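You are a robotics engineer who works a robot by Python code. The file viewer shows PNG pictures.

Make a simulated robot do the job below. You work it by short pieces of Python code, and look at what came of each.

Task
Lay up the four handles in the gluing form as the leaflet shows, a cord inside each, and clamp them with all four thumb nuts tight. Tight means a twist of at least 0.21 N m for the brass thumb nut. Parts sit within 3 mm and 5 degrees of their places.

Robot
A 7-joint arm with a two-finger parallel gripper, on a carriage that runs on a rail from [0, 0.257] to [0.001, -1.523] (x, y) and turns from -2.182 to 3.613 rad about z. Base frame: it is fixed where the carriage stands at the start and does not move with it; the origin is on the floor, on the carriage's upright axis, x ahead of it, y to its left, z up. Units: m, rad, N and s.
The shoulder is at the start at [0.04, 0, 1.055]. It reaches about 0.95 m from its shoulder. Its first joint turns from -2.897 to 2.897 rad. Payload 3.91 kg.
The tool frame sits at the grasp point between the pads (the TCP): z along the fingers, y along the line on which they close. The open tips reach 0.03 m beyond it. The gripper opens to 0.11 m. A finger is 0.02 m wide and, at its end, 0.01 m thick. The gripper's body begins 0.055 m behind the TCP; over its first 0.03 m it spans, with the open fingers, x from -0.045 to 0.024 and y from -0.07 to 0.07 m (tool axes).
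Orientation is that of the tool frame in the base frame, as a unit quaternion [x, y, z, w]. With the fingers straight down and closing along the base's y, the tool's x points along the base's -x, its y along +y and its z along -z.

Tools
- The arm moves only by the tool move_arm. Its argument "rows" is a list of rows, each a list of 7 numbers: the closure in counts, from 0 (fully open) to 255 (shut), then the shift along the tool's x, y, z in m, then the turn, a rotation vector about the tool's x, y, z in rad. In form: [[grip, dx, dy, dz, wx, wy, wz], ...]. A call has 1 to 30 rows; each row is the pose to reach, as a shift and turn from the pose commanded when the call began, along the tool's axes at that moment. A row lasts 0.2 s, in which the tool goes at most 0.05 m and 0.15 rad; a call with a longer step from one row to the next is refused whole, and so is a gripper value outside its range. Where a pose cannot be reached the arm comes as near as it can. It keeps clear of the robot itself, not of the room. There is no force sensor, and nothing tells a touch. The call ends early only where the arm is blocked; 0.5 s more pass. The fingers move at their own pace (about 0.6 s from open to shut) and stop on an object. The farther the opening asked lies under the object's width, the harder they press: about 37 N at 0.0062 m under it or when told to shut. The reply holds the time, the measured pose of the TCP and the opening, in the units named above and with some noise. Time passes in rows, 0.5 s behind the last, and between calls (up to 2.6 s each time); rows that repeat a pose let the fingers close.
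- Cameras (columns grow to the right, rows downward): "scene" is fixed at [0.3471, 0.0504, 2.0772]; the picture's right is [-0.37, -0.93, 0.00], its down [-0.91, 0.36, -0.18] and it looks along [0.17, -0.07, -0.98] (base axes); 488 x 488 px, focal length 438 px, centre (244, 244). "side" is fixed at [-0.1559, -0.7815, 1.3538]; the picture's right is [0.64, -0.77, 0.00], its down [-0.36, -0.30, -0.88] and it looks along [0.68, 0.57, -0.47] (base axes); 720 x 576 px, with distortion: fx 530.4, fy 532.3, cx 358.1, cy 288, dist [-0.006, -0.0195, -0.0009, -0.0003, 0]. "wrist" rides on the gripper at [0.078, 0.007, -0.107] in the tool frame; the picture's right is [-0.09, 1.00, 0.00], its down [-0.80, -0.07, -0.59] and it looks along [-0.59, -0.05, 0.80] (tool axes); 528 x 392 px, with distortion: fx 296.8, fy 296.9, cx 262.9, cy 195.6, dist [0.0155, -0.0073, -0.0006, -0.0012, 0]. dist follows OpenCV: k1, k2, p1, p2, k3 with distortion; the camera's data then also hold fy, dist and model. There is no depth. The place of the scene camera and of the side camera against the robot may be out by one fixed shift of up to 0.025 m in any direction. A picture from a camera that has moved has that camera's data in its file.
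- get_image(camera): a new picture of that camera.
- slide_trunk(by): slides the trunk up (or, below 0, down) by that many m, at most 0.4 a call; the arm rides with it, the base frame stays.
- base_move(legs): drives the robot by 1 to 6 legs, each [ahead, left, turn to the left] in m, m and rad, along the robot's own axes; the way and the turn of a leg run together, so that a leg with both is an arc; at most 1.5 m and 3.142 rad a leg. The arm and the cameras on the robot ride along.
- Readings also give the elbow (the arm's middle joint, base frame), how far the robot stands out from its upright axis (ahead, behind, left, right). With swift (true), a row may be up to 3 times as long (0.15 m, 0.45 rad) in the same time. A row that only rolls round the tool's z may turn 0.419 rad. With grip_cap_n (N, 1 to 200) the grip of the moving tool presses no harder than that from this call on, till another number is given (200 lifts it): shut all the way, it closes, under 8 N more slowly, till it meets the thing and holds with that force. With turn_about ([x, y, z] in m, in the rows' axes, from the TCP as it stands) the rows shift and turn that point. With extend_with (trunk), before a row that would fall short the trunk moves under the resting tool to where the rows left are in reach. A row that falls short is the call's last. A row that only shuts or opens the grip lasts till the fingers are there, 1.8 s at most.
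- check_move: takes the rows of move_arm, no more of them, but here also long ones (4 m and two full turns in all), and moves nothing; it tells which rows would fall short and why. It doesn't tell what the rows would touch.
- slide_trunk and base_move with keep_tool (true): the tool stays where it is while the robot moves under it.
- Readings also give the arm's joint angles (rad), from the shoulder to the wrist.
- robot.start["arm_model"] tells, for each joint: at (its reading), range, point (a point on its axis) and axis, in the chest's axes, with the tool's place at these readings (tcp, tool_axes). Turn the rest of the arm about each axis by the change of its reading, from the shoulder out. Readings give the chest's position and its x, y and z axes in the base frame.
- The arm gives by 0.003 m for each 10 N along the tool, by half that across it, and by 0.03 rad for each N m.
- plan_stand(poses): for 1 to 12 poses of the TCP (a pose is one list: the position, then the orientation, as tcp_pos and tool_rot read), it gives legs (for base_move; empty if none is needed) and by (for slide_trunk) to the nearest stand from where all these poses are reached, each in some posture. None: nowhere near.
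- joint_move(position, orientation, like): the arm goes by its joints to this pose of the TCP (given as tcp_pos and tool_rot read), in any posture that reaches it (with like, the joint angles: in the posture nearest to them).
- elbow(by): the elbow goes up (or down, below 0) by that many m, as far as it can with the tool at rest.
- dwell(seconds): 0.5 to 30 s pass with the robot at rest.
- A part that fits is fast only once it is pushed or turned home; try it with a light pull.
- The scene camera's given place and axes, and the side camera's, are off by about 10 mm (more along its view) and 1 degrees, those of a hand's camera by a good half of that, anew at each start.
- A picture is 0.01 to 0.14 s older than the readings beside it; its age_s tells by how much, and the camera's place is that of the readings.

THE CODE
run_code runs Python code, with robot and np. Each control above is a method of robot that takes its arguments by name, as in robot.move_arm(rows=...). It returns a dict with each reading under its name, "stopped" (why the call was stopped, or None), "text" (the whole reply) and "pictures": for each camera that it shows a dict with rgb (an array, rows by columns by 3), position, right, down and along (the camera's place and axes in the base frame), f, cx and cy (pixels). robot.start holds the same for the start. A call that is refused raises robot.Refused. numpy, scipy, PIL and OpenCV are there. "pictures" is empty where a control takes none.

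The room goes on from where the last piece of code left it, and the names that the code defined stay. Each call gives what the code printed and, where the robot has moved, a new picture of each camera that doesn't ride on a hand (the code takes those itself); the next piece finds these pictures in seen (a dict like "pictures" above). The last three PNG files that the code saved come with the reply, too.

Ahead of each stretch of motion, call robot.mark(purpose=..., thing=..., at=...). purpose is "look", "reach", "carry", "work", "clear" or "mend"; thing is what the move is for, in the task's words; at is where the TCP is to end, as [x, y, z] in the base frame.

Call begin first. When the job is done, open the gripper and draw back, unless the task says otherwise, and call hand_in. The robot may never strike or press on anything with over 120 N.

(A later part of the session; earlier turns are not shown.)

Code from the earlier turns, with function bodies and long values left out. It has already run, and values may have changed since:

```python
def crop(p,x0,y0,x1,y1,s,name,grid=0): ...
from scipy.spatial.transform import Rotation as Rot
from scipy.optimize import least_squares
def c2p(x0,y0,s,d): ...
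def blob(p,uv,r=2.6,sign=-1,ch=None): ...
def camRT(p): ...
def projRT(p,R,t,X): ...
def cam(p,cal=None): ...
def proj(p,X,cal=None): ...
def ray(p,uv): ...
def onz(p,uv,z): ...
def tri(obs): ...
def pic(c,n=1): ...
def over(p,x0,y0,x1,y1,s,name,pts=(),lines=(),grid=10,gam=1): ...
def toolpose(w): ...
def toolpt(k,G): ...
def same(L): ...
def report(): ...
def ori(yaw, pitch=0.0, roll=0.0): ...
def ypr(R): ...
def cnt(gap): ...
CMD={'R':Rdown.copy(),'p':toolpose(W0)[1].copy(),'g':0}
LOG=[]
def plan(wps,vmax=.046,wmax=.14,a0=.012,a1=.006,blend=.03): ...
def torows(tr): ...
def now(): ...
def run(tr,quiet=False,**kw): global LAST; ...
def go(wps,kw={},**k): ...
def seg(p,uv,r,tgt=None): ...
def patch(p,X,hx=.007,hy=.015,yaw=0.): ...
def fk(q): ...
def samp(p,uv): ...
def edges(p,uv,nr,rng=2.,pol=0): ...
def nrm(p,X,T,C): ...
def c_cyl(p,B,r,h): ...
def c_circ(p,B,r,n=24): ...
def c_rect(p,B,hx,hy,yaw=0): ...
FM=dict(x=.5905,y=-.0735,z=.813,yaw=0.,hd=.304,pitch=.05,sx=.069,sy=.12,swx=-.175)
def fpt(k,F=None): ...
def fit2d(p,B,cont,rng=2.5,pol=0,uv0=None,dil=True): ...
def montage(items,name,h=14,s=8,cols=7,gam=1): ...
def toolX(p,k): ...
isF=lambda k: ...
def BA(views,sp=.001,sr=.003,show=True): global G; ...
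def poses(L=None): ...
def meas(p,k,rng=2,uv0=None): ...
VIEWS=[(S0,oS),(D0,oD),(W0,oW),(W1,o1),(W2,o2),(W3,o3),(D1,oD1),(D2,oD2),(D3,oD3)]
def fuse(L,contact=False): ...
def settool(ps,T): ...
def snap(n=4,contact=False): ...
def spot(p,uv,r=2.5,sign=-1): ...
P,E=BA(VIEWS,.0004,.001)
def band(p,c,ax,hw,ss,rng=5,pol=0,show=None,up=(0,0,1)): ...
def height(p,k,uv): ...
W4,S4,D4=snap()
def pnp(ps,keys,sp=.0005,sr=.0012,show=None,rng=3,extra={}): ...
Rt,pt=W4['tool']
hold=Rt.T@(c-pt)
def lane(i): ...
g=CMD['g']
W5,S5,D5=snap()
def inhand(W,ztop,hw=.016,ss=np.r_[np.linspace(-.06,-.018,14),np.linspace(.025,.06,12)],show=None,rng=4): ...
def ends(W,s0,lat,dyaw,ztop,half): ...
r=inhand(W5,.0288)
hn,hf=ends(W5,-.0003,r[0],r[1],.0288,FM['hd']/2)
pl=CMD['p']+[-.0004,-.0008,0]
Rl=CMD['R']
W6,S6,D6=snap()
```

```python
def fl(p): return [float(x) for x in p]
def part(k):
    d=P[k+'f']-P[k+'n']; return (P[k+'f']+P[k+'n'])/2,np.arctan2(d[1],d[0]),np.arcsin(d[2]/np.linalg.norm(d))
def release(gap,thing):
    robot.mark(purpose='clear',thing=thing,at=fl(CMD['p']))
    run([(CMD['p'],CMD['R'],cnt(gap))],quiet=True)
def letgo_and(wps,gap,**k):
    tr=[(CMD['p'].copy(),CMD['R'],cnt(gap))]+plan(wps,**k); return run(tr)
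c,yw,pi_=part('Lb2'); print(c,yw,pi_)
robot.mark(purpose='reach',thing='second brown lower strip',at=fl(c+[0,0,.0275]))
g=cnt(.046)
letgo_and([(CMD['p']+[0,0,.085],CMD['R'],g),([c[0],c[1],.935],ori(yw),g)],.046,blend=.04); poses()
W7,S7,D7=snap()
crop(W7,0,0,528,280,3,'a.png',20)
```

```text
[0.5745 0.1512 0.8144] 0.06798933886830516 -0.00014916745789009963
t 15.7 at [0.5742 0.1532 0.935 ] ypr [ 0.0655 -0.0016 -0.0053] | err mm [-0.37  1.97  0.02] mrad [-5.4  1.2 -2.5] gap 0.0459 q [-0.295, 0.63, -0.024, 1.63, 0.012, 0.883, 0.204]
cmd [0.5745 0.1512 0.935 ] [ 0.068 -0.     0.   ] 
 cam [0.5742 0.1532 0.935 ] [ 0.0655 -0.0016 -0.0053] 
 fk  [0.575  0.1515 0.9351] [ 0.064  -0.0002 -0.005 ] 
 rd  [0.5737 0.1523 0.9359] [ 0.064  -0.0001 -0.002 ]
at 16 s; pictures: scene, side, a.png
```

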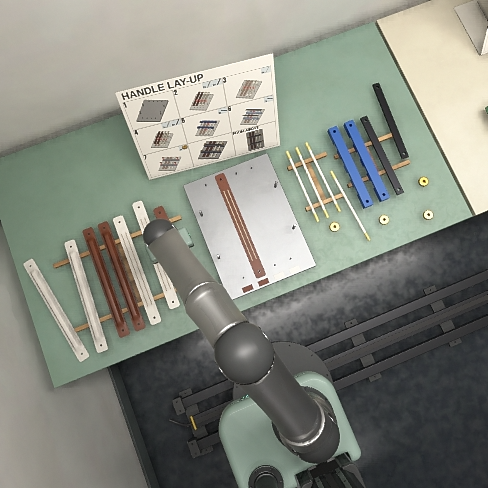

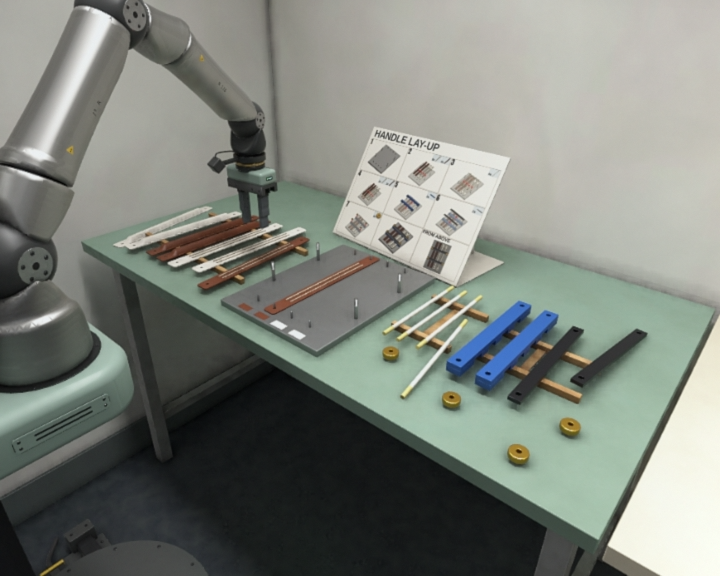

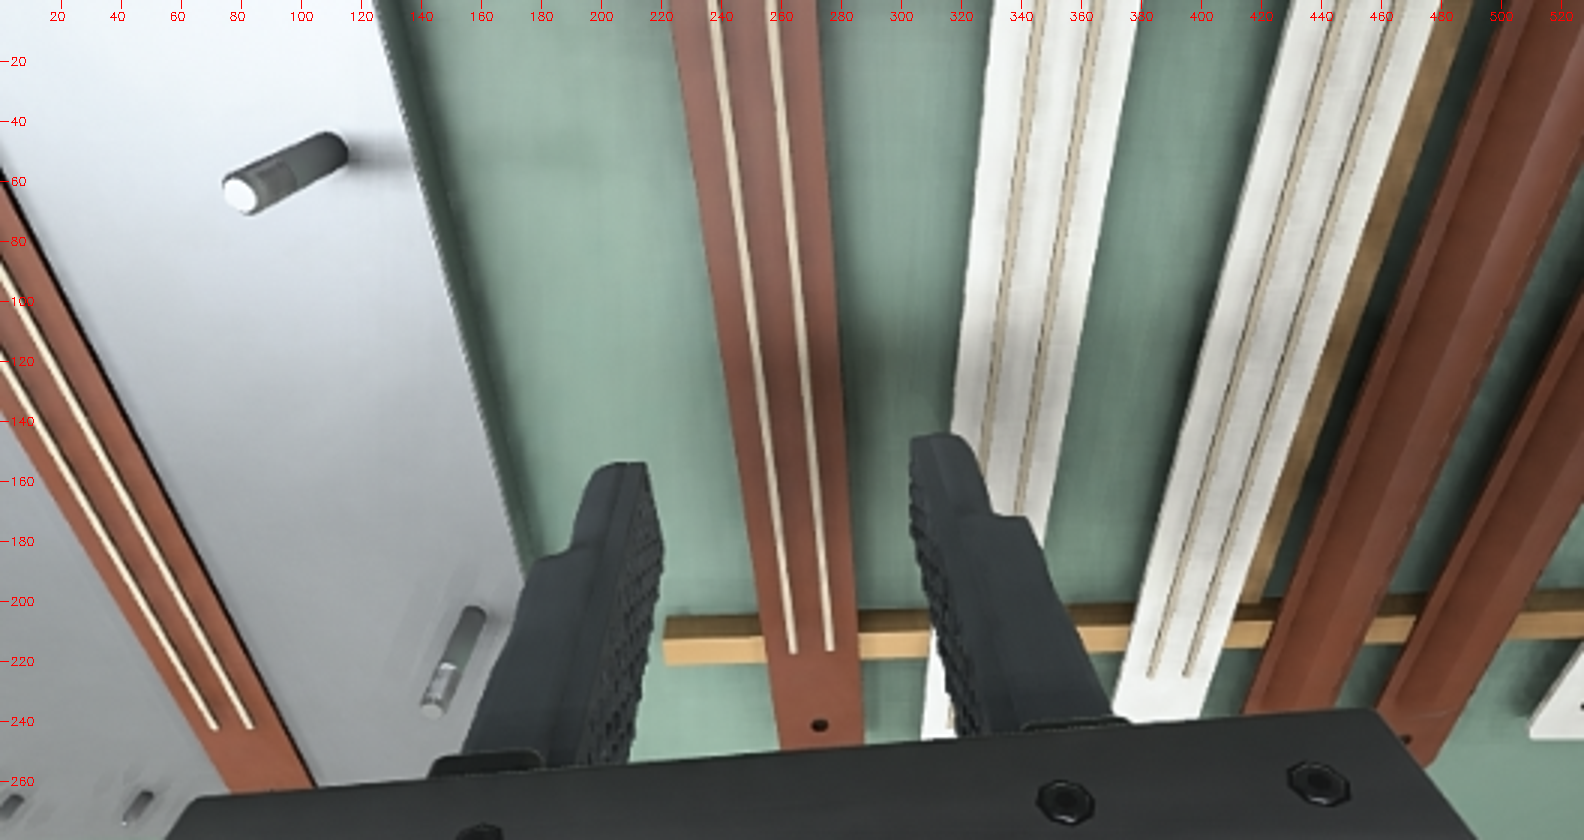

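```python
o7={}; it=[]
for k in ('SnL','SfL','Pf2','Pf3'):
    uv,dl,ct=meas(W7,k,3); o7[k]=uv; it.append((W7,k,uv,ct)); print(k,uv-proj(W7,fpt(k))[0],dl)
def hole(p,X,r=.0031,uv0=None,pol=1,rng=2.5): return fit2d(p,X,c_circ(p,X,r),rng,pol,uv0=uv0)
uv,dl,ct=hole(W7,P['Lb2f']); o7['Lb2f']=uv; it.append((W7,'Lb2f',uv,ct)); print(uv-proj(W7,P['Lb2f'])[0],dl)
montage(it,'a.png',h=16,s=8,cols=5)
VIEWS+=[(W7,o7)]
P,E=BA(VIEWS,.0004,.001)
pnp((W7,S7,D7),['SnL','SfL','Pf2','Pf3'])
c,yw,pi_=part('Lb2'); print(c,yw,P['Lb2f'],onz(W7,o7['Lb2f'],c[2]))
b=band(W7,c,P['Lb2f']-P['Lb2n'],.016,np.linspace(-.055,.085,30)); print(np.array(b), 'z from width',W7['position'][2]+.006-(W7['position'][2]+.006-c[2])*.0319/b[2])
```

```text
SnL [-1.2673 -0.4428] 0.09068136353528532
SfL [-0.725  -0.1742] 0.01606402550017204
Pf2 [-0.9275  0.146 ] 0.10099553063708637
Pf3 [-0.7015 -0.0399] 0.08317834626223501
[-0.379  -0.1951] 0.03212382548601885
scene 0 rms 0.12 {'K1f': [0.1, 0.5]}
side 0 rms 0.18 {'Uw2f': [-0.4, -0.0], 'Uw1n': [-0.1, -0.6], 'Uw1f': [0.0, -0.6], '@s+a': [0.0, -0.4], '@s-b': [-0.4, -0.8]}
wrist 0 rms 0.23 {'Lb1n': [0.4, 0.2], '@t--': [-0.3, -1.0], '@t-+': [-0.6, 0.6]}
wrist 1 rms 0.09 {}
wrist 2 rms 0.09 {}
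wrist 3 rms 0.07 {}
side 1 rms 0.22 {}
side 2 rms 0.13 {}
side 3 rms 0.08 {}
wrist 4 rms 0.08 {}
{'scene': array([-0.0038,  0.006 , -0.0264, -0.0124,  0.0101,  0.0037]), 'side': array([-0.0003, -0.0133,  0.0158, -0.0087, -0.0055, -0.0136]), 'wrist': array([-0.0008, -0.0012, -0.0074,  0.0035,  0.011 ,  0.0126])} [ 0.022   0.0252  0.046  -0.0625  0.0095  0.1103  0.0296] cost 64.84645546046173 245 
 {'x': 0.60133, 'y': -0.07269, 'z': 0.81324, 'yaw': 0.00138, 'hd': 0.3043, 'pitch': 0.05003, 'sx': 0.07003, 'sy': 0.11997, 'swx': -0.18616} 
sd [0.0005 0.0003 0.0009 0.0008 0.0003 0.0001 0.0001 0.0001 0.0002] 
pose corr mm/mrad
 [[-0.   0.  -0.   0.  -0.   0. ]
 [ 0.2 -0.2  0.  -0.2  1.2  0.6]
 [-0.3 -0.3  0.1 -0.  -0.   0.7]
 [ 0.5 -0.1  0.5 -0.2 -0.4 -0.5]
 [ 0.1  0.2 -0.1  0.2 -0.1 -0.3]]
pnp corr [ 0.11  0.2  -0.09  0.19 -0.04 -0.25] res px [ 0.03 -0.01 -0.06  0.05  0.17 -0.13 -0.1   0.07] -> [0.5747 0.1519 0.9351] [ 0.0642 -0.0003 -0.004 ]
[0.5742 0.1509 0.8147] 0.06849294865880788 [0.7259 0.1613 0.8147] [0.7259 0.1614 0.8147]
[-0.0001  0.001   0.032   0.1101] z from width 0.81521872519083
at 16 s; pictures: a.png
```

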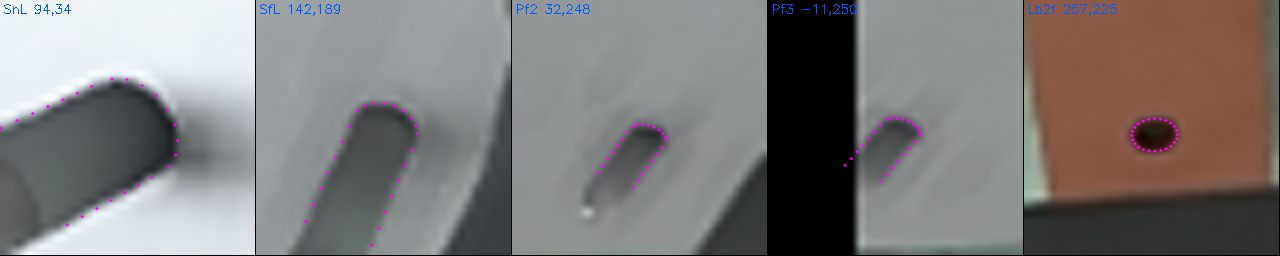

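```python
def grasp(pg,Rg,gap,via=None,**k):
    g=CMD['g']; wps=([(via,Rg,g)] if via is not None else [])+[(pg,Rg,g)]
    tr=plan(wps,**k); tr+=[(np.array(pg),Rg,g),(np.array(pg),Rg,cnt(gap))]; run(tr)
pg=np.array([c[0],c[1]-.0003,.8415]); grasp(pg,ori(yw+.002),.027); poses()
W8,S8,D8=snap(); pnp((W8,S8,D8),['SfL'])
Rt,pt=W8['tool']; hold=Rt.T@(c-pt); print('hold',hold,inhand(W8,hold[2]))
crop(W8,0,0,528,280,2,'a.png',20)
```

```text
t 18.1 at [0.5742 0.151  0.8419] ypr [ 0.0702 -0.0016  0.0007] | err mm [0.07 0.39 0.37] mrad [ 0.5  1.7 -0.3] gap 0.0313 q [-0.284, 0.782, -0.016, 1.662, 0.017, 0.702, 0.192]
cmd [0.5742 0.1506 0.8415] [ 0.0705 -0.      0.    ] 
 cam [0.5742 0.151  0.8419] [ 0.0702 -0.0016  0.0007] 
 fk  [0.5736 0.149  0.8414] [ 0.0676 -0.0041 -0.0012] 
 rd  [0.573  0.1496 0.842 ] [ 0.068 -0.     0.   ]
miss SfL
Traceback (most recent call last):
  File "code28", line 6, in <module>
    W8,S8,D8=snap(); pnp((W8,S8,D8),['SfL'])
                     ~~~^^^^^^^^^^^^^^^^^^^^
  File "code22", line 13, in pnp
    s=least_squares(f,np.zeros(6),x_scale=1e-3,loss='soft_l1'); x=s.x
  File "code22", line 12, in f
    return np.r_[((projRT(W,dR@Rc,dR@(tc-pt)+pt+x[:3],X)-U)/.15).ravel(),x[:3]/sp,x[3:]/sr]
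                   ~~~~~~^^^^^^^^^^^^^^^^^^^^^^^^^^^^^^^
  File "code5", line 38, in projRT
    c=(np.atleast_2d(X)-t)@R; x=c[:,0]/c[:,2]; y=c[:,1]/c[:,2]
       ~~~~~~~~~~~~~~~~^~
ValueError: operands could not be broadcast together with shapes (1,0) (3,)
at 18 s; pictures: scene, side
```

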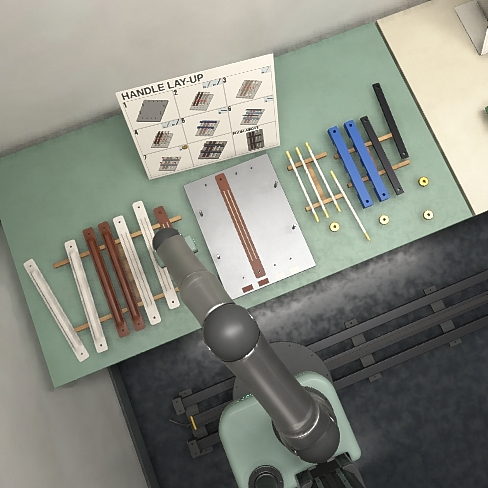

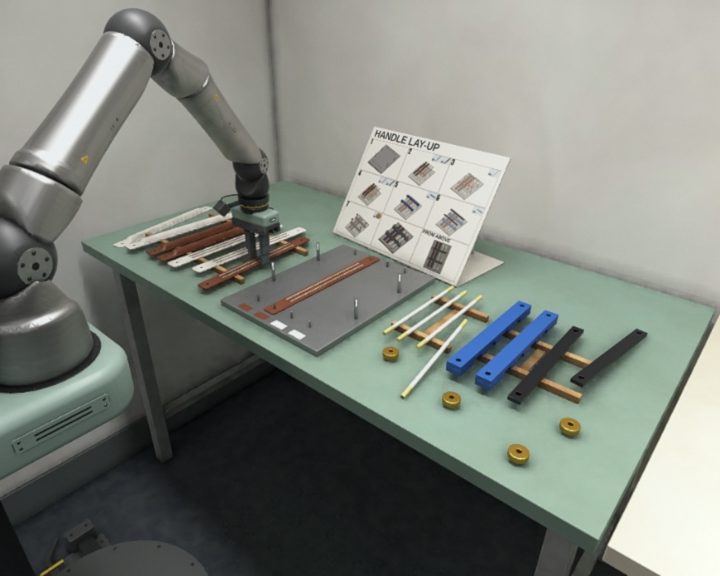

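```python
ALLK=['SnL','SnR','SfL','SfR']
def visible(W,k,mg=6):
    q=proj(W,fpt(k))[0]; u,v=q
    return mg<u<528-mg and mg<v<268-.078*u-mg
def pnp(ps,keys=None,sp=.0005,sr=.0012,show=None,rng=3,extra={}):
    W=ps[0]; Rt,pt=W['tool']; o={}; it=[]
    for k in (ALLK if keys is None else keys):
        if not visible(W,k): continue
        uv,dl,ct=meas(W,k,rng)
        if uv is not None and abs(dl)<.5: o[k]=(fpt(k),uv); it.append((W,k,uv,ct))
        else: print('miss',k)
    o.update(extra)
    if not o: print('no marks',pt,ypr(Rt)); return
    Rc,tc=cam(W); X=np.array([v[0] for v in o.values()]); U=np.array([v[1] for v in o.values()])
    def f(x):
        dR=Rot.from_rotvec(x[3:]).as_matrix()
        return np.r_[((projRT(W,dR@Rc,dR@(tc-pt)+pt+x[:3],X)-U)/.15).ravel(),x[:3]/sp,x[3:]/sr]
    s=least_squares(f,np.zeros(6),x_scale=1e-3,loss='soft_l1'); x=s.x
    settool(ps,(Rot.from_rotvec(x[3:]).as_matrix()@Rt,pt+x[:3]))
    print('pnp',list(o),'corr',np.round(x*1e3,2),'res px',np.round(s.fun[:-6]*.15,2),'->',W['tool'][1],ypr(W['tool'][0]))
    if show: montage(it,show,h=24,s=5,cols=6)
pnp((W8,S8,D8))
Rt,pt=W8['tool']; hold=Rt.T@(c-pt); print('hold',hold,inhand(W8,hold[2]))
def carry(tgt,yaw,zover,zhov,thing,zend,pitch=0,blend=.035):
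    g=CMD['g']; robot.mark(purpose='carry',thing=thing,at=[float(tgt[0]),float(tgt[1]),float(zend)])
    R=ori(yaw,pitch)
    go([([*CMD['p'][:2],zover],CMD['R'],g),([tgt[0],tgt[1],zover],R,g),([tgt[0],tgt[1],zhov],R,g)],blend=blend)
def check_strip(i,hold,show=True,half=None):
    ps=snap(); pnp(ps); W,S,D=ps
    r=inhand(W,hold[2]); hn,hf=ends(W,-hold[0],r[0],r[1],hold[2],FM['hd']/2)
    en,ef=hn-fpt(f'Pn{i}'),hf-fpt(f'Pf{i}'); print('in hand',r,'hole-pin mm',en*1e3,ef*1e3)
    it=[]
    for p,X,sg in((D,hn,-1),(D,hf,-1),(S,hf,1)):
        uv=proj(p,X)[0]; m=spot(p,uv,2.2,sg); print(p['cam'],'seen-predicted px',m-uv); it.append((p,'h',uv))
    if show: montage(it,'m.png',h=14,s=10,cols=3)
    return ps,en,ef
L0=lane(0); carry(L0+[hold[0],0,0],FM['yaw']+.0015,.925,.8635,'second brown lower strip',.843); poses()
ps,en,ef=check_strip(0,hold)
crop(ps[0],0,0,528,280,2,'a.png',20)
```

```text
pnp ['SnL'] corr [ 0.58  0.4  -0.13  0.13 -0.09  0.15] res px [0.01 0.01] -> [0.5743 0.1502 0.8414] [ 0.0684 -0.0026 -0.0005]
hold [0.     0.0008 0.0267] [0.     0.0024 0.0319 0.1095]
t 21.0 at [0.6012 0.0031 0.8621] ypr [ 0.0065 -0.0034 -0.0056] | err mm [-0.07  0.73 -1.42] mrad [-5.6  3.4  3.6] gap 0.0313 q [-0.035, 0.756, -0.04, 1.632, 0.035, 0.756, -0.024]
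cmd [0.6013 0.0024 0.8635] [ 0.0029 -0.      0.    ] 
 cam [0.6012 0.0031 0.8621] [ 0.0065 -0.0034 -0.0056] 
 fk  [0.6018 0.003  0.8641] [ 0.0044 -0.0017 -0.0034] 
 rd  [0.6016 0.0031 0.8644] [ 0.006 -0.002 -0.004]
miss SfL
pnp ['SfR'] corr [ 0.35  0.14  0.11 -0.08 -0.13  0.4 ] res px [0.01 0.02] -> [0.6019 0.003  0.8639] [ 0.0053 -0.0018 -0.0038]
in hand [0.0001 0.0001 0.032  0.0842] hole-pin mm [ 0.5893 -0.0061 24.1786] [ 0.5846  1.2277 23.6361]
side seen-predicted px [-0.8  0.1]
side seen-predicted px [-0.2 -0.1]
scene seen-predicted px [-1.2  0. ]
at 21 s; pictures: scene, side, m.png, a.png
```

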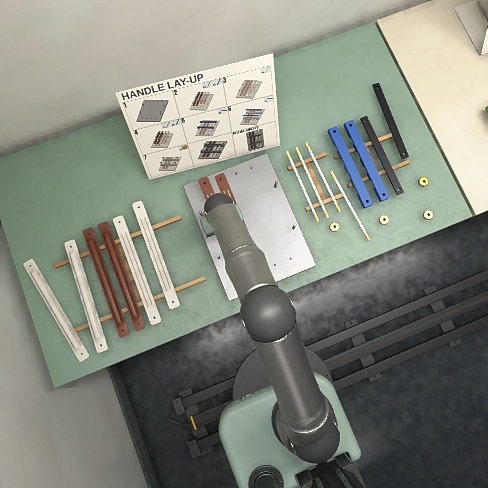

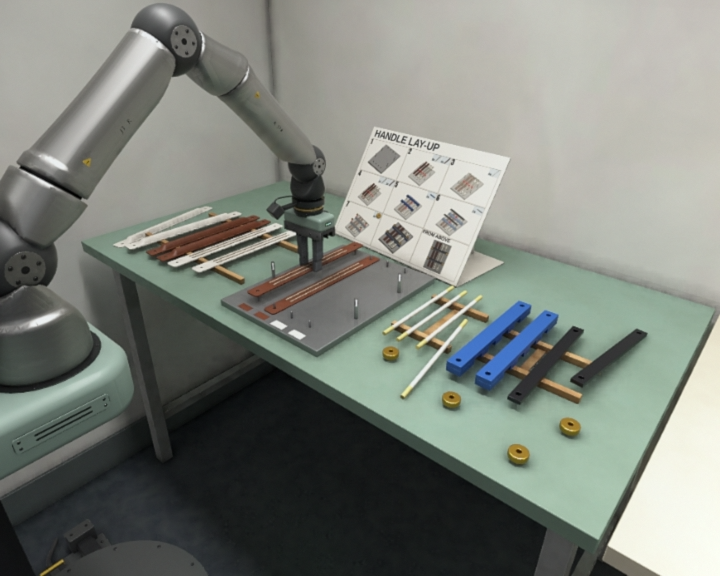

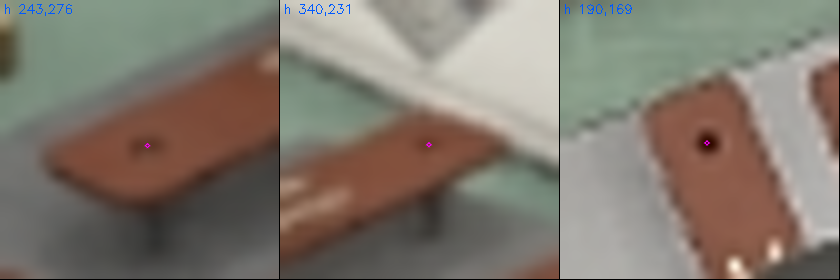

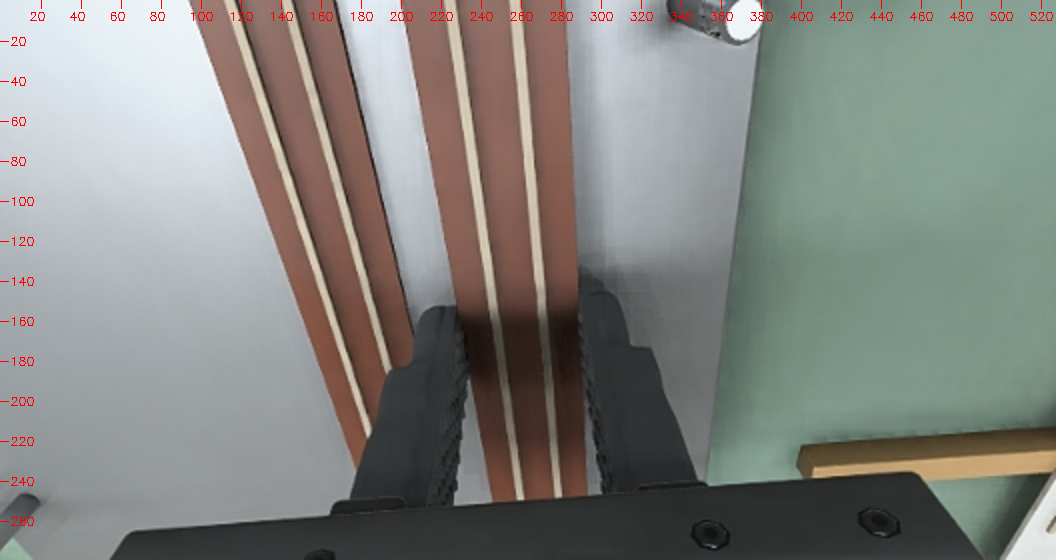

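```python
def seat(en,ef,zend,length,vmax=.007,dx=None):
    e=(en+ef)/2; dy=np.arctan2(*( (ef-en)[:2]@np.array([[0,1],[-1,0]]) )[::-1]) if False else None
    ax=-CMD['R'][:,0]; sd=np.cross([0,0,1.],ax); dyaw=(ef-en)@sd/length
    R=Rot.from_euler('z',-dyaw).as_matrix()@CMD['R']; p=CMD['p']-[e[0],e[1],0]; g=CMD['g']
    if dx is not None: p=p+dx
    print('trim',np.round(-e[:2]*1e3,2),round(-dyaw*1e3,1))
    go([([p[0],p[1],p[2]-.0025],R,g),([p[0],p[1],zend],R,g)],vmax=vmax,wmax=.03,blend=.001)
seat(en,ef,.8428,FM['hd'],dx=[.0002,0,0]); poses()
ps=snap(); print(inhand(ps[0],hold[2])); crop(ps[2],220,210,420,345,7,'b.png',10)
```

```text
trim [-0.59 -0.61] -4.1
t 22.1 at [0.6007 0.0022 0.8437] ypr [ 0.0004 -0.002   0.0011] | err mm [-0.18  0.4   0.94] mrad [1.1 2.  1.6] gap 0.0313 q [-0.03, 0.789, -0.037, 1.635, 0.04, 0.717, -0.026]
cmd [0.6009 0.0018 0.8428] [-0.0012 -0.      0.    ] 
 cam [0.6007 0.0022 0.8437] [ 0.0004 -0.002   0.0011] 
 fk  [0.6018 0.0021 0.8447] [-0.0002  0.0013  0.    ] 
 rd  [0.6023 0.0016 0.8444] [-0.002 -0.     0.   ]
[0.0001 0.0011 0.032  0.1195]
at 22 s; pictures: scene, side, b.png
```

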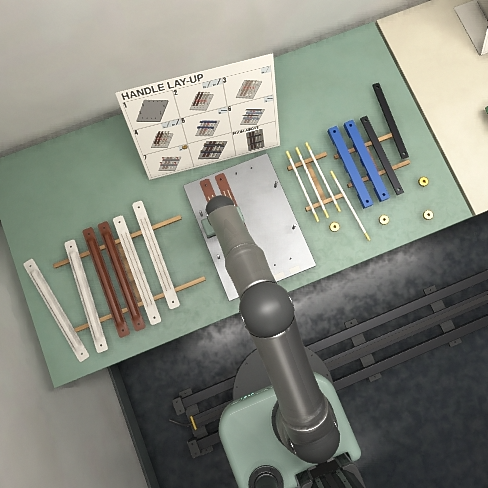

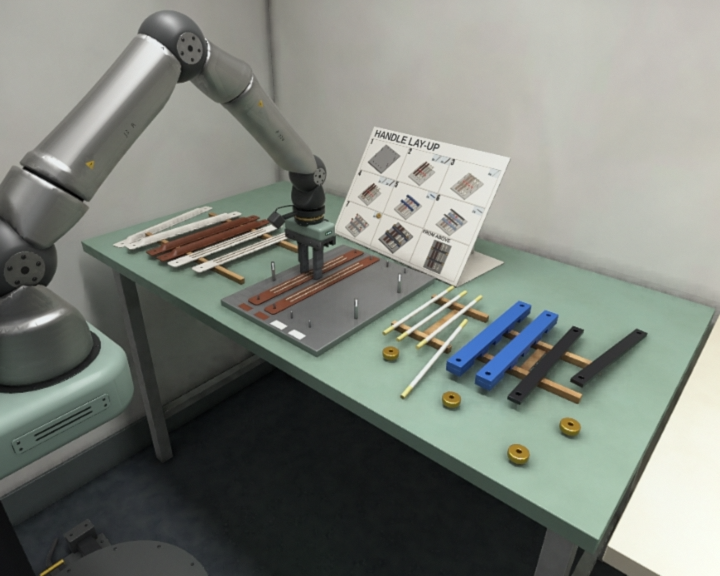

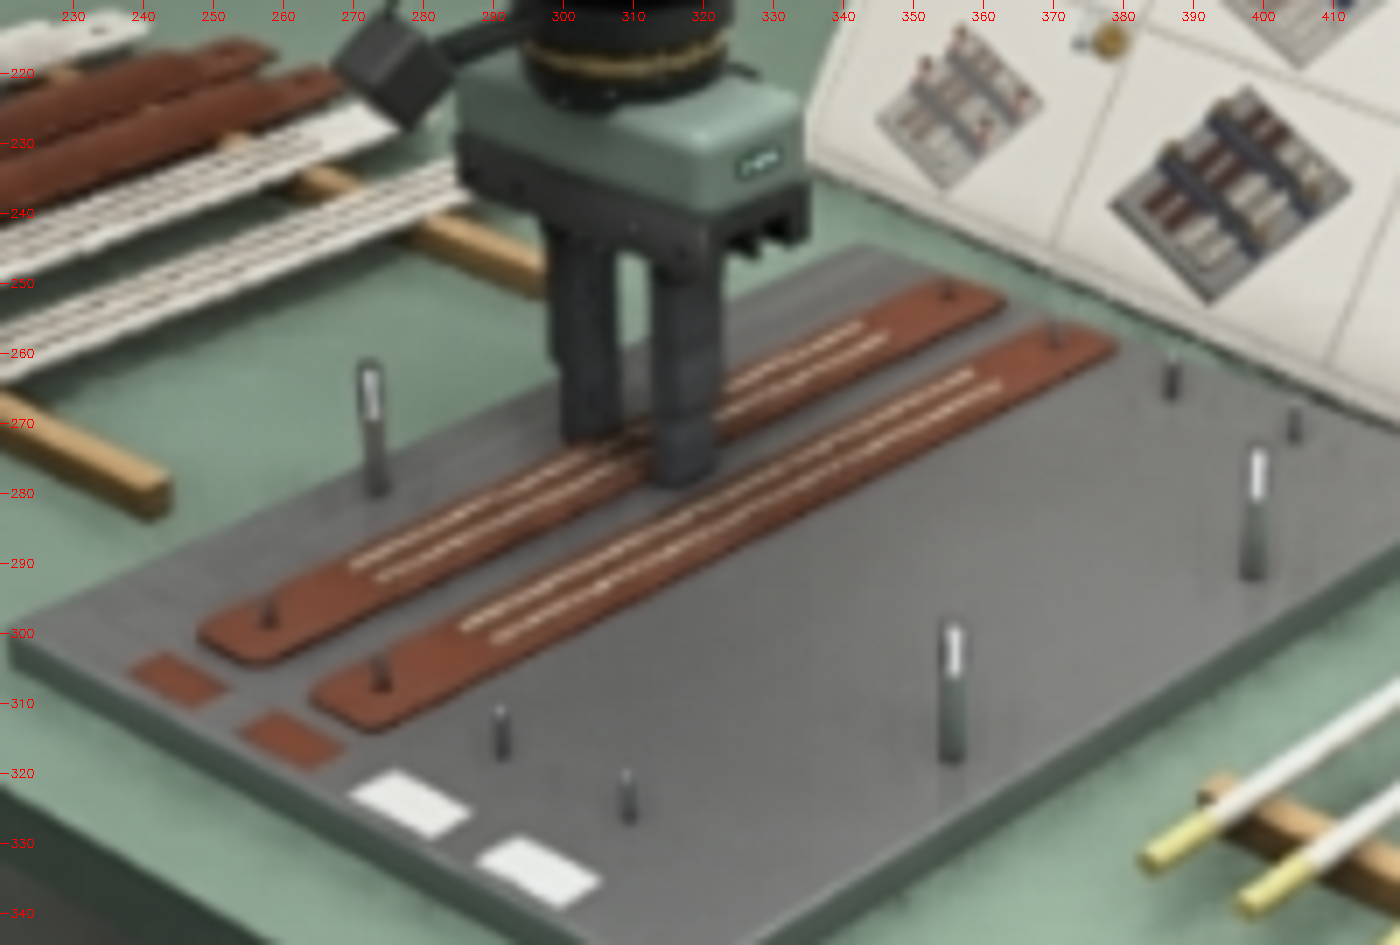

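```python
def hover_strip(k,thing,gap_rel=.040,gap=.044,zh=.935):
    c,yw,pi_=part(k)
    robot.mark(purpose='reach',thing=thing,at=fl(c+[0,0,.027]))
    letgo_and([([*CMD['p'][:2],zh],CMD['R'],cnt(gap_rel)),([c[0],c[1],zh],ori(yw),cnt(gap))],gap_rel,blend=.045)
def locate_strip(k,ztop=None,ss=np.linspace(-.055,.085,30),keys=None):
    ps=snap(); pnp(ps,keys); W=ps[0]; c,yw,pi_=part(k); d=P[k+'f']-P[k+'n']
    if ztop: c[2]=ztop
    b=band(W,c,d,.016,ss); ax=d/np.linalg.norm(d); sd=np.cross([0,0,1.],ax)
    uv,dl,ct=hole(W,c+ax*FM['hd']/2); al=0
    if uv is not None:
        H=onz(W,uv,(c+ax*FM['hd']/2)[2]); al=(H-c)@ax-FM['hd']/2; print('far hole along',round(al*1e3,2),'side',round(((H-c)@sd-b[0]-b[1]*.152)*1e3,2),'dil',dl)
    print('prior',c,yw,'band',np.array(b))
    return ps,c+sd*b[0]+ax*al*.6,yw+b[1]
hover_strip('Lw1','first white lower strip',gap_rel=.040,gap=.044)
ps,c,yw=locate_strip('Lw1',.815); print(c,yw); crop(ps[0],0,0,528,280,3,'a.png',20)
```

```text
t 25.4 at [0.6147 0.2159 0.9345] ypr [-0.0094 -0.0011 -0.0015] | err mm [ 1.79 -0.4  -0.48] mrad [-1.5  1.1  2.2] gap 0.0442 q [-0.377, 0.763, -0.026, 1.381, 0.019, 1.0, 0.358]
pnp ['SfL'] corr [ 0.21  0.    0.11 -0.1  -0.17  0.19] res px [0.   0.02] -> [0.6138 0.2159 0.9352] [-0.0099 -0.0008 -0.0019]
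far hole along -1.02 side -0.14 dil -0.13951032885339462
prior [0.6129 0.2163 0.815 ] -0.011572038719893112 band [-0.0006  0.0024  0.032   0.0584]
[0.6123 0.2157 0.815 ] -0.009151263472262697
at 25 s; pictures: scene, side, a.png
```

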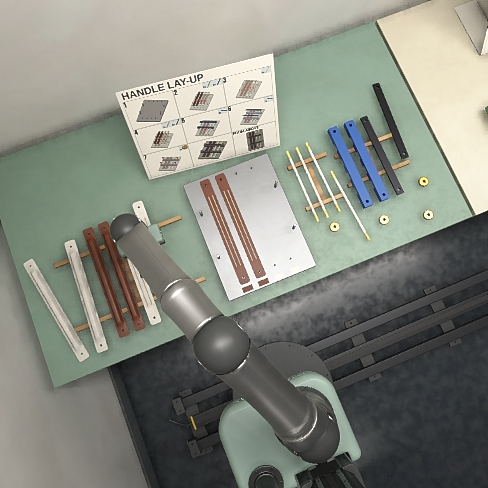

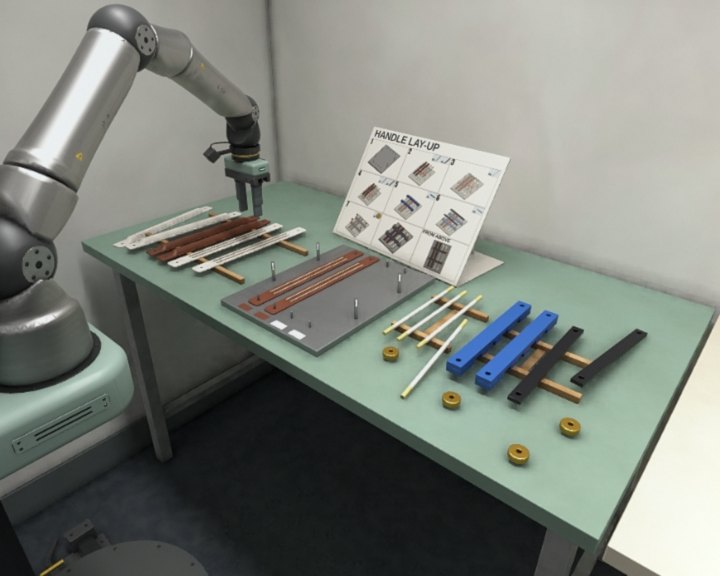

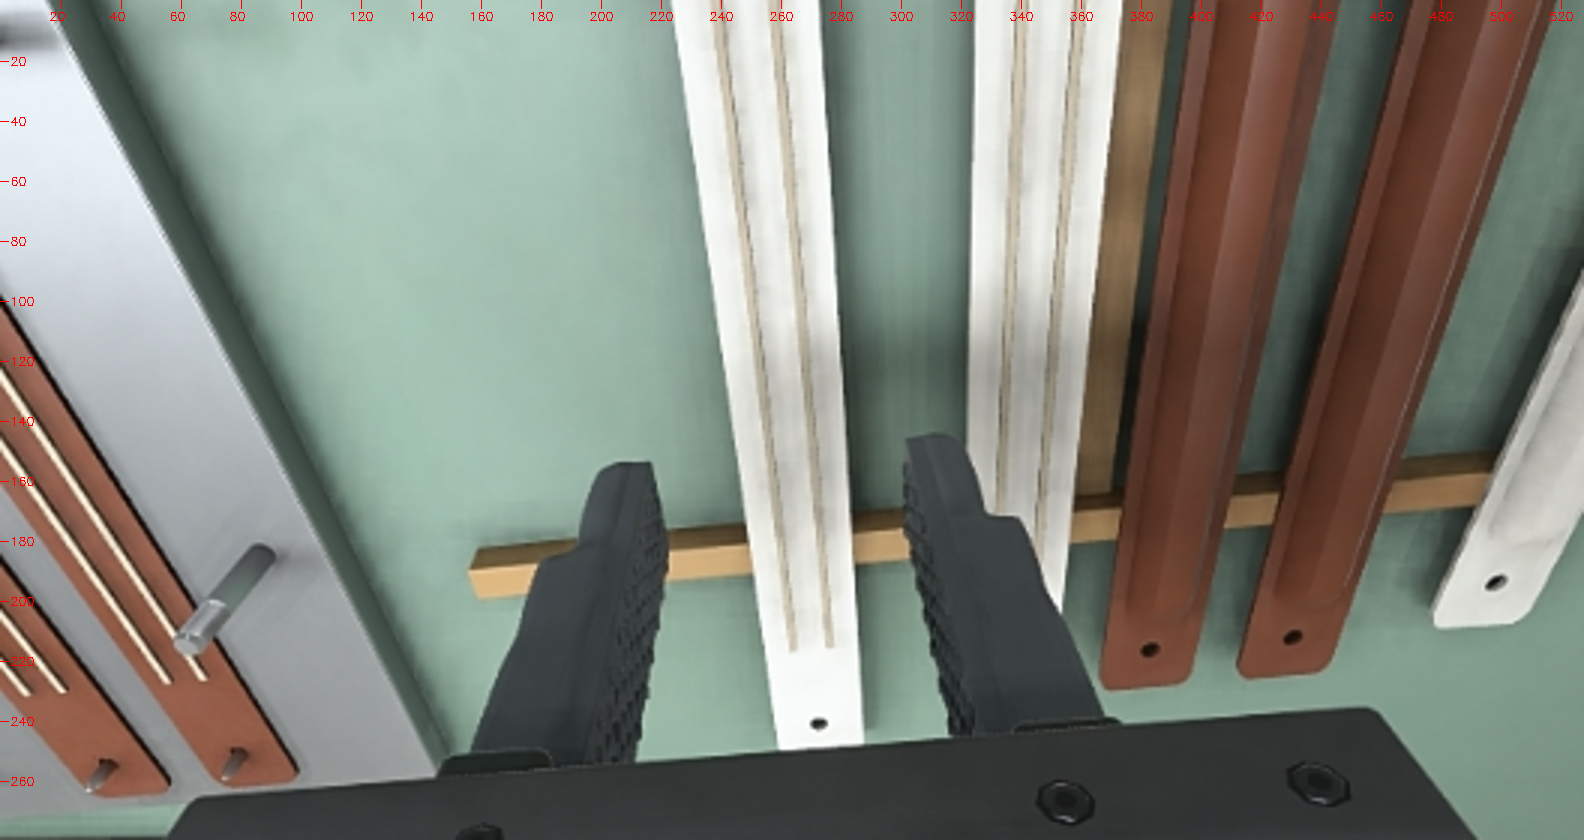

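```python
W9=ps[0]; settool([W9],fuse(LOG[-1])); o9={'SfL':meas(W9,'SfL',3)[0]}
for k in ('Lw1f','Ub1f','Ub2f','Uw1f'): o9[k]=hole(W9,P[k])[0]; print(k,o9[k]-proj(W9,P[k])[0])
VIEWS+=[(W9,o9)]; P,E=BA(VIEWS,.0004,.001,show=False); print(FM,E[-1]*1e3)
ps,c,yw=locate_strip('Lw1',.815); print(c,yw)
grasp([c[0],c[1],.8417],ori(yw),.027); poses()
ps=snap(); pnp(ps); Rt,pt=ps[0]['tool']; hold=Rt.T@(c-pt); print('hold',hold,inhand(ps[0],hold[2]))
```

```text
Lw1f [-0.4718 -0.6813]
Ub1f [-1.7951 -1.8337]
Ub2f [-1.8212 -1.7803]
Uw1f [-2.52  -1.546]
{'x': np.float64(0.6013871697970775), 'y': np.float64(-0.07276244614762346), 'z': np.float64(0.8130848896953503), 'yaw': np.float64(0.0013047899660305231), 'hd': np.float64(0.3042898964201679), 'pitch': np.float64(0.05003394067283127), 'sx': np.float64(0.07004515452349791), 'sy': np.float64(0.11997769999254339), 'swx': np.float64(-0.18616207245790956)} [ 0.0149  0.2948  0.9281  1.7032 -0.3322 -0.4179]
pnp ['SfL'] corr [ 0.22  0.06  0.08 -0.04 -0.17  0.22] res px [0.01 0.02] -> [0.6138 0.216  0.9352] [-0.0099 -0.0008 -0.0018]
far hole along -1.05 side -0.13 dil -0.12968415829317365
prior [0.6129 0.2161 0.815 ] -0.010998532973711147 band [-0.0004  0.0018  0.032   0.0643]
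[0.6123 0.2157 0.815 ] -0.009226000597414442
t 27.7 at [0.6129 0.2162 0.8411] ypr [-0.011  -0.002  -0.0019] | err mm [ 0.65  0.56 -0.64] mrad [-1.9  2.  -1.8] gap 0.0312 q [-0.375, 0.899, -0.023, 1.412, 0.023, 0.831, 0.356]
cmd [0.6123 0.2157 0.8417] [-0.0092 -0.      0.    ] 
 cam [0.6129 0.2162 0.8411] [-0.011  -0.002  -0.0019] 
 fk  [0.613  0.2157 0.8421] [-0.0108  0.0002 -0.001 ] 
 rd  [0.6132 0.2152 0.844 ] [-0.01 -0.    0.  ]
no marks [0.6128 0.2157 0.8422] [-0.0106 -0.0002 -0.0009]
hold [0.0005 0.     0.0272] [ 0.     -0.0003  0.0319  0.0654]
at 28 s; pictures: scene, side
```

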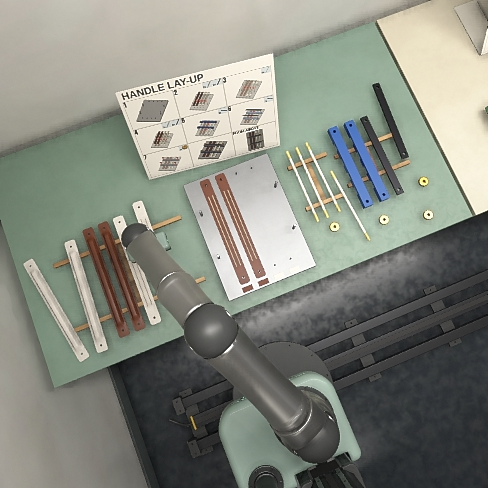

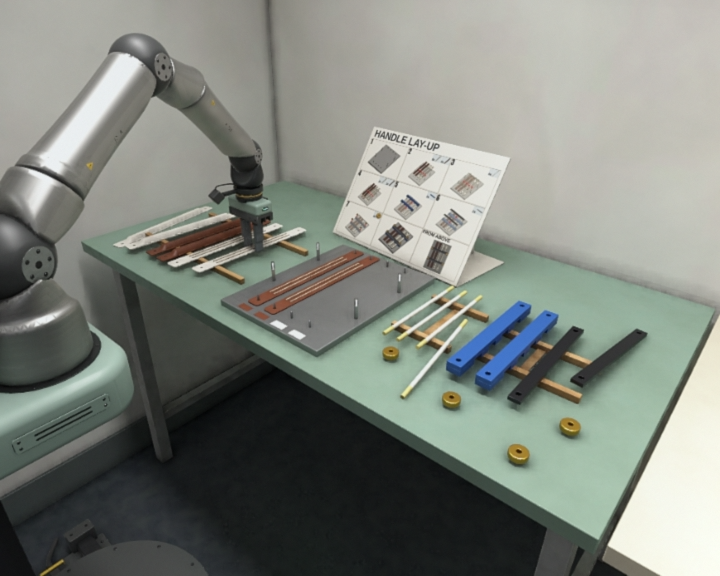

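```python
carry(lane(2)+[hold[0]-.0004,-.0005,0],FM['yaw']-.001,.925,.8635,'first white lower strip',.843); poses()
ps,en,ef=check_strip(2,hold)
for k in ('Lw1f','Lw2f','Lw2n','Ub1f','Ub1n','Ub2f','Ub2n','Uw1f','Uw1n','Uw2f','Uw2n'): print(k,P[k])
```

```text
t 31.1 at [ 0.6005 -0.0985  0.8624] ypr [ 0.0006 -0.0022  0.0019] | err mm [-1.09 -0.27 -1.08] mrad [1.9 2.2 0.3] gap 0.0312 q [0.15, 0.773, -0.035, 1.599, 0.037, 0.771, -0.201]
cmd [ 0.6016 -0.0983  0.8635] [ 0.0003 -0.      0.    ] 
 cam [ 0.6005 -0.0985  0.8624] [ 0.0006 -0.0022  0.0019] 
 fk  [ 0.6013 -0.0987  0.8635] [-0.0006 -0.0005  0.0014] 
 rd  [ 0.6015 -0.0992  0.863 ] [-0.002 -0.     0.002]
pnp ['SnR', 'SfL', 'SfR'] corr [ 0.41 -0.23  0.08 -0.72 -0.17 -0.31] res px [-0.   -0.03 -0.05  0.    0.05  0.07] -> [ 0.6017 -0.0989  0.8634] [-0.001  -0.0005  0.0008]
in hand [ 0.     -0.0003  0.0319  0.1121] hole-pin mm [-0.2442 -0.6508 23.2452] [-0.2441 -1.4174 23.1055]
side seen-predicted px [0.3 0.1]
side seen-predicted px [ 0.  -0.2]
scene seen-predicted px [0.  1.2]
Lw1f [0.765  0.2144 0.8146]
Lw2f [0.7431 0.2835 0.8146]
Lw2n [0.4389 0.2833 0.8146]
Ub1f [0.7427 0.3311 0.815 ]
Ub1n [0.4385 0.3315 0.8151]
Ub2f [0.7427 0.3791 0.815 ]
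Ub2n [0.4386 0.3792 0.8151]
Uw1f [0.7266 0.4405 0.815 ]
Uw1n [0.4226 0.4503 0.815 ]
Uw2f [0.7198 0.5731 0.8022]
Uw2n [0.4214 0.5141 0.8001]
at 31 s; pictures: scene, side, m.png
```

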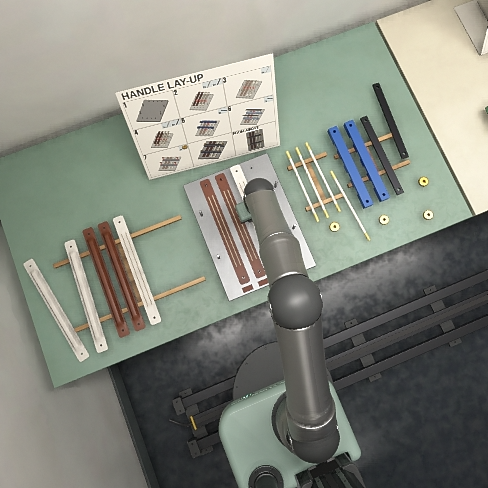

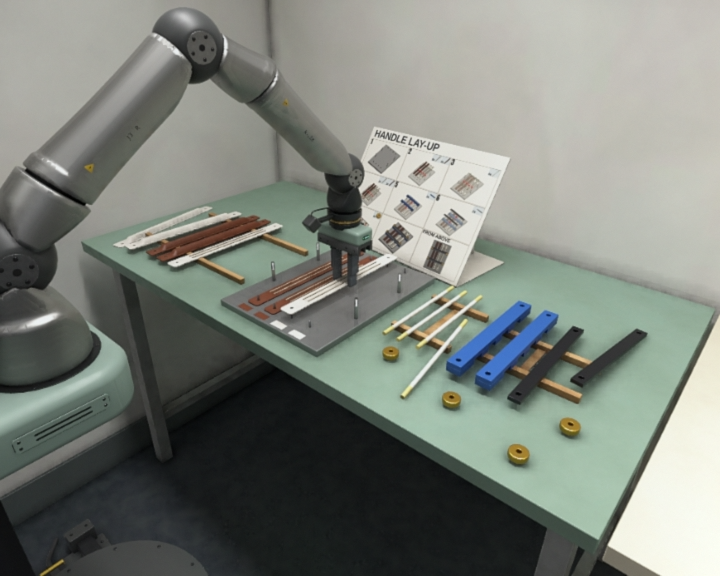

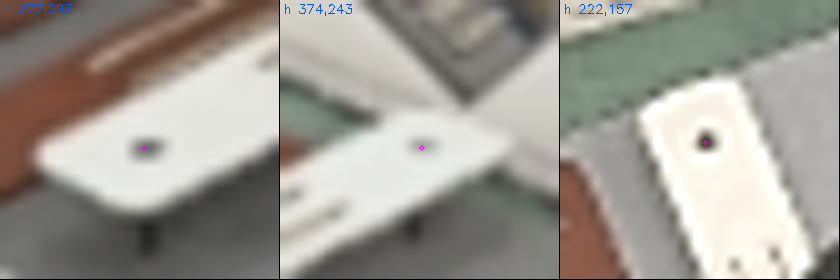

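```python
seat(en,ef,.8432,FM['hd'],dx=[-.0003,0,0]); poses()
ps=snap(); print(inhand(ps[0],hold[2])); crop(ps[2],230,220,430,350,7,'b.png',10)
```

```text
trim [0.24 1.03] 2.5
t 32.0 at [ 0.601  -0.0967  0.8444] ypr [-0.0001 -0.0015  0.0002] | err mm [-0.48  0.56  1.18] mrad [ 0.2  1.5 -2.9] gap 0.0312 q [0.148, 0.805, -0.035, 1.6, 0.037, 0.737, -0.199]
cmd [ 0.6015 -0.0972  0.8432] [ 0.0028 -0.      0.    ] 
 cam [ 0.601  -0.0967  0.8444] [-0.0001 -0.0015  0.0002] 
 fk  [ 0.6015 -0.0979  0.845 ] [-0.0007  0.0002 -0.0004] 
 rd  [ 0.6017 -0.0979  0.8443] [-0.002 -0.     0.   ]
[ 0.     -0.0001  0.0318  0.087 ]
at 32 s; pictures: scene, side, b.png
```

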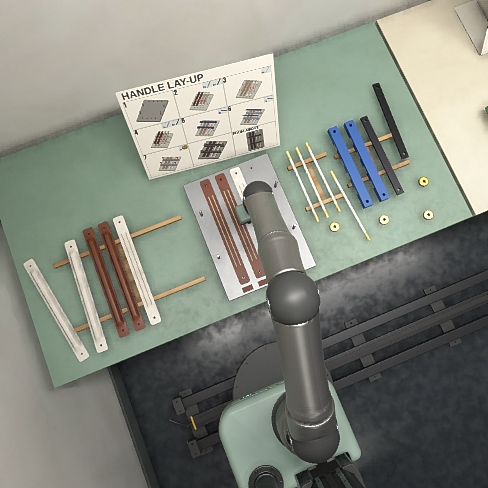

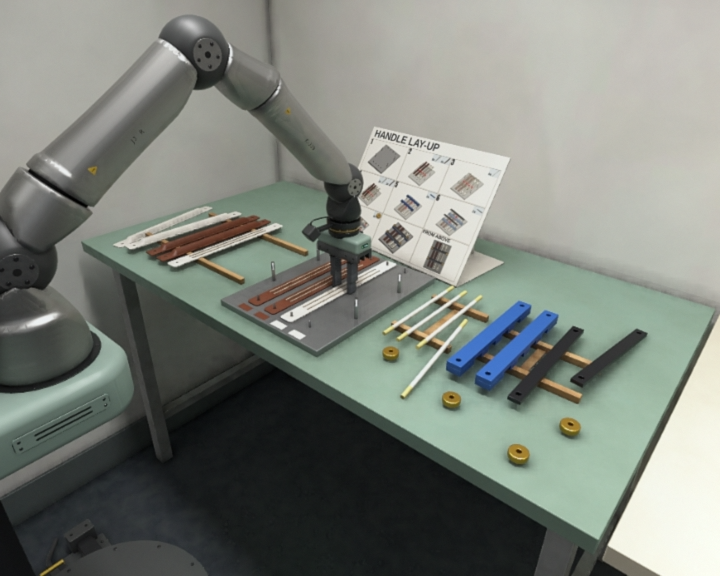

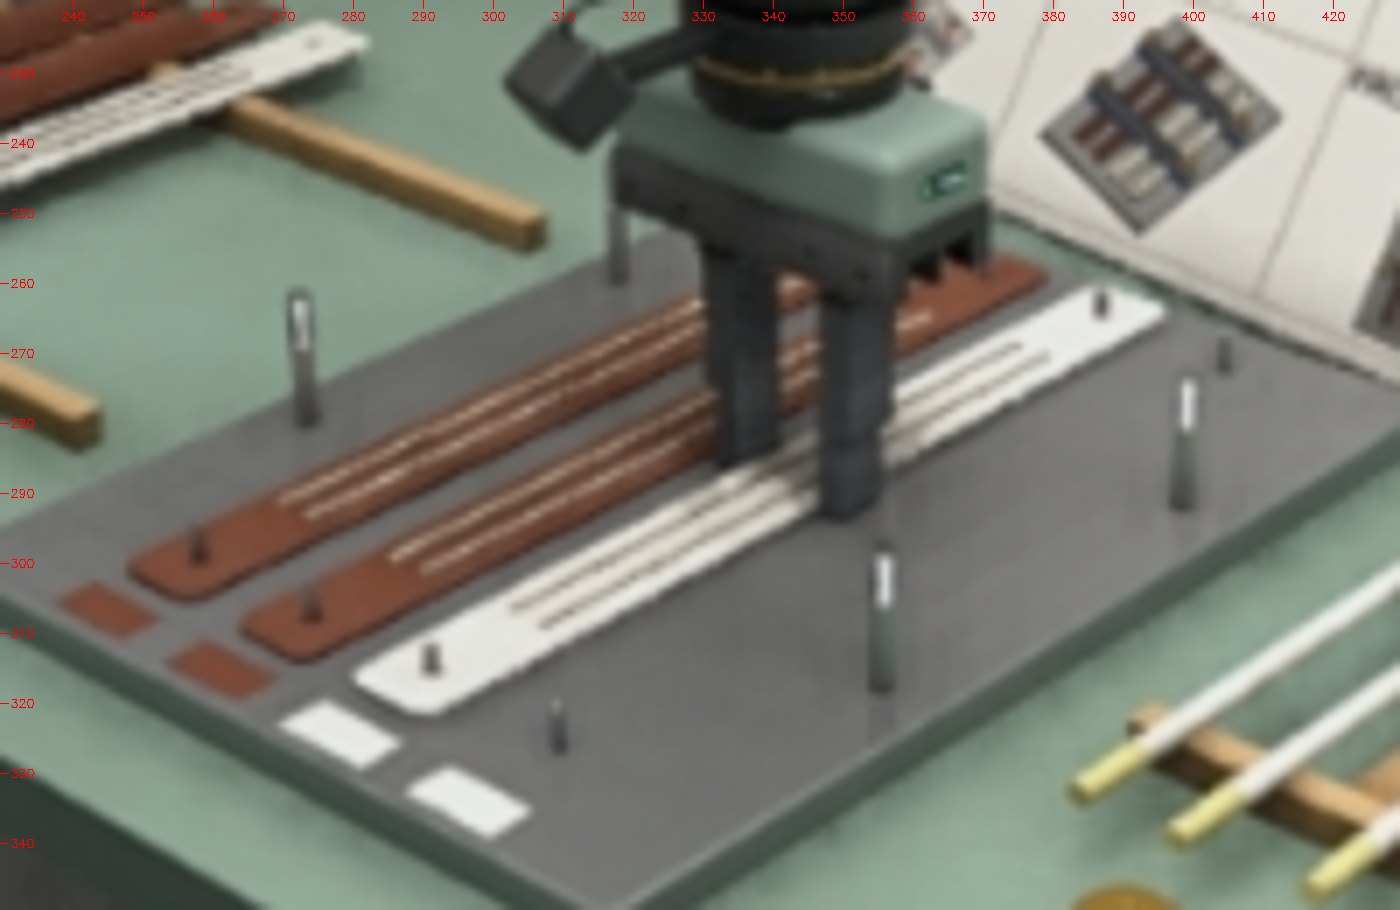

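```python
hover_strip('Lw2','second white lower strip',gap_rel=.0385,gap=.0385)
ps,c,yw=locate_strip('Lw2',.815); print(c,yw); crop(ps[0],0,0,528,280,3,'a.png',20); W10=ps[0]
```

```text
t 36.0 at [0.5901 0.2847 0.9343] ypr [ 0.0005 -0.0008 -0.0003] | err mm [-0.85  1.28 -0.66] mrad [-0.3  0.8 -0.3] gap 0.0379 q [-0.478, 0.778, -0.003, 1.351, 0.002, 1.014, 0.476]
pnp ['SfL'] corr [-0.14 -0.13  0.04 -0.15  0.08 -0.25] res px [-0.01 -0.01] -> [0.5901 0.2837 0.9351] [-0.0012 -0.0008 -0.0012]
far hole along -0.62 side -0.08 dil -0.0714377397167168
prior [0.591  0.2834 0.815 ] 0.0007239469476203585 band [-0.0004 -0.0001  0.032   0.069 ]
[0.5906 0.2831 0.815 ] 0.0006708812310770099
at 36 s; pictures: scene, side, a.png
```

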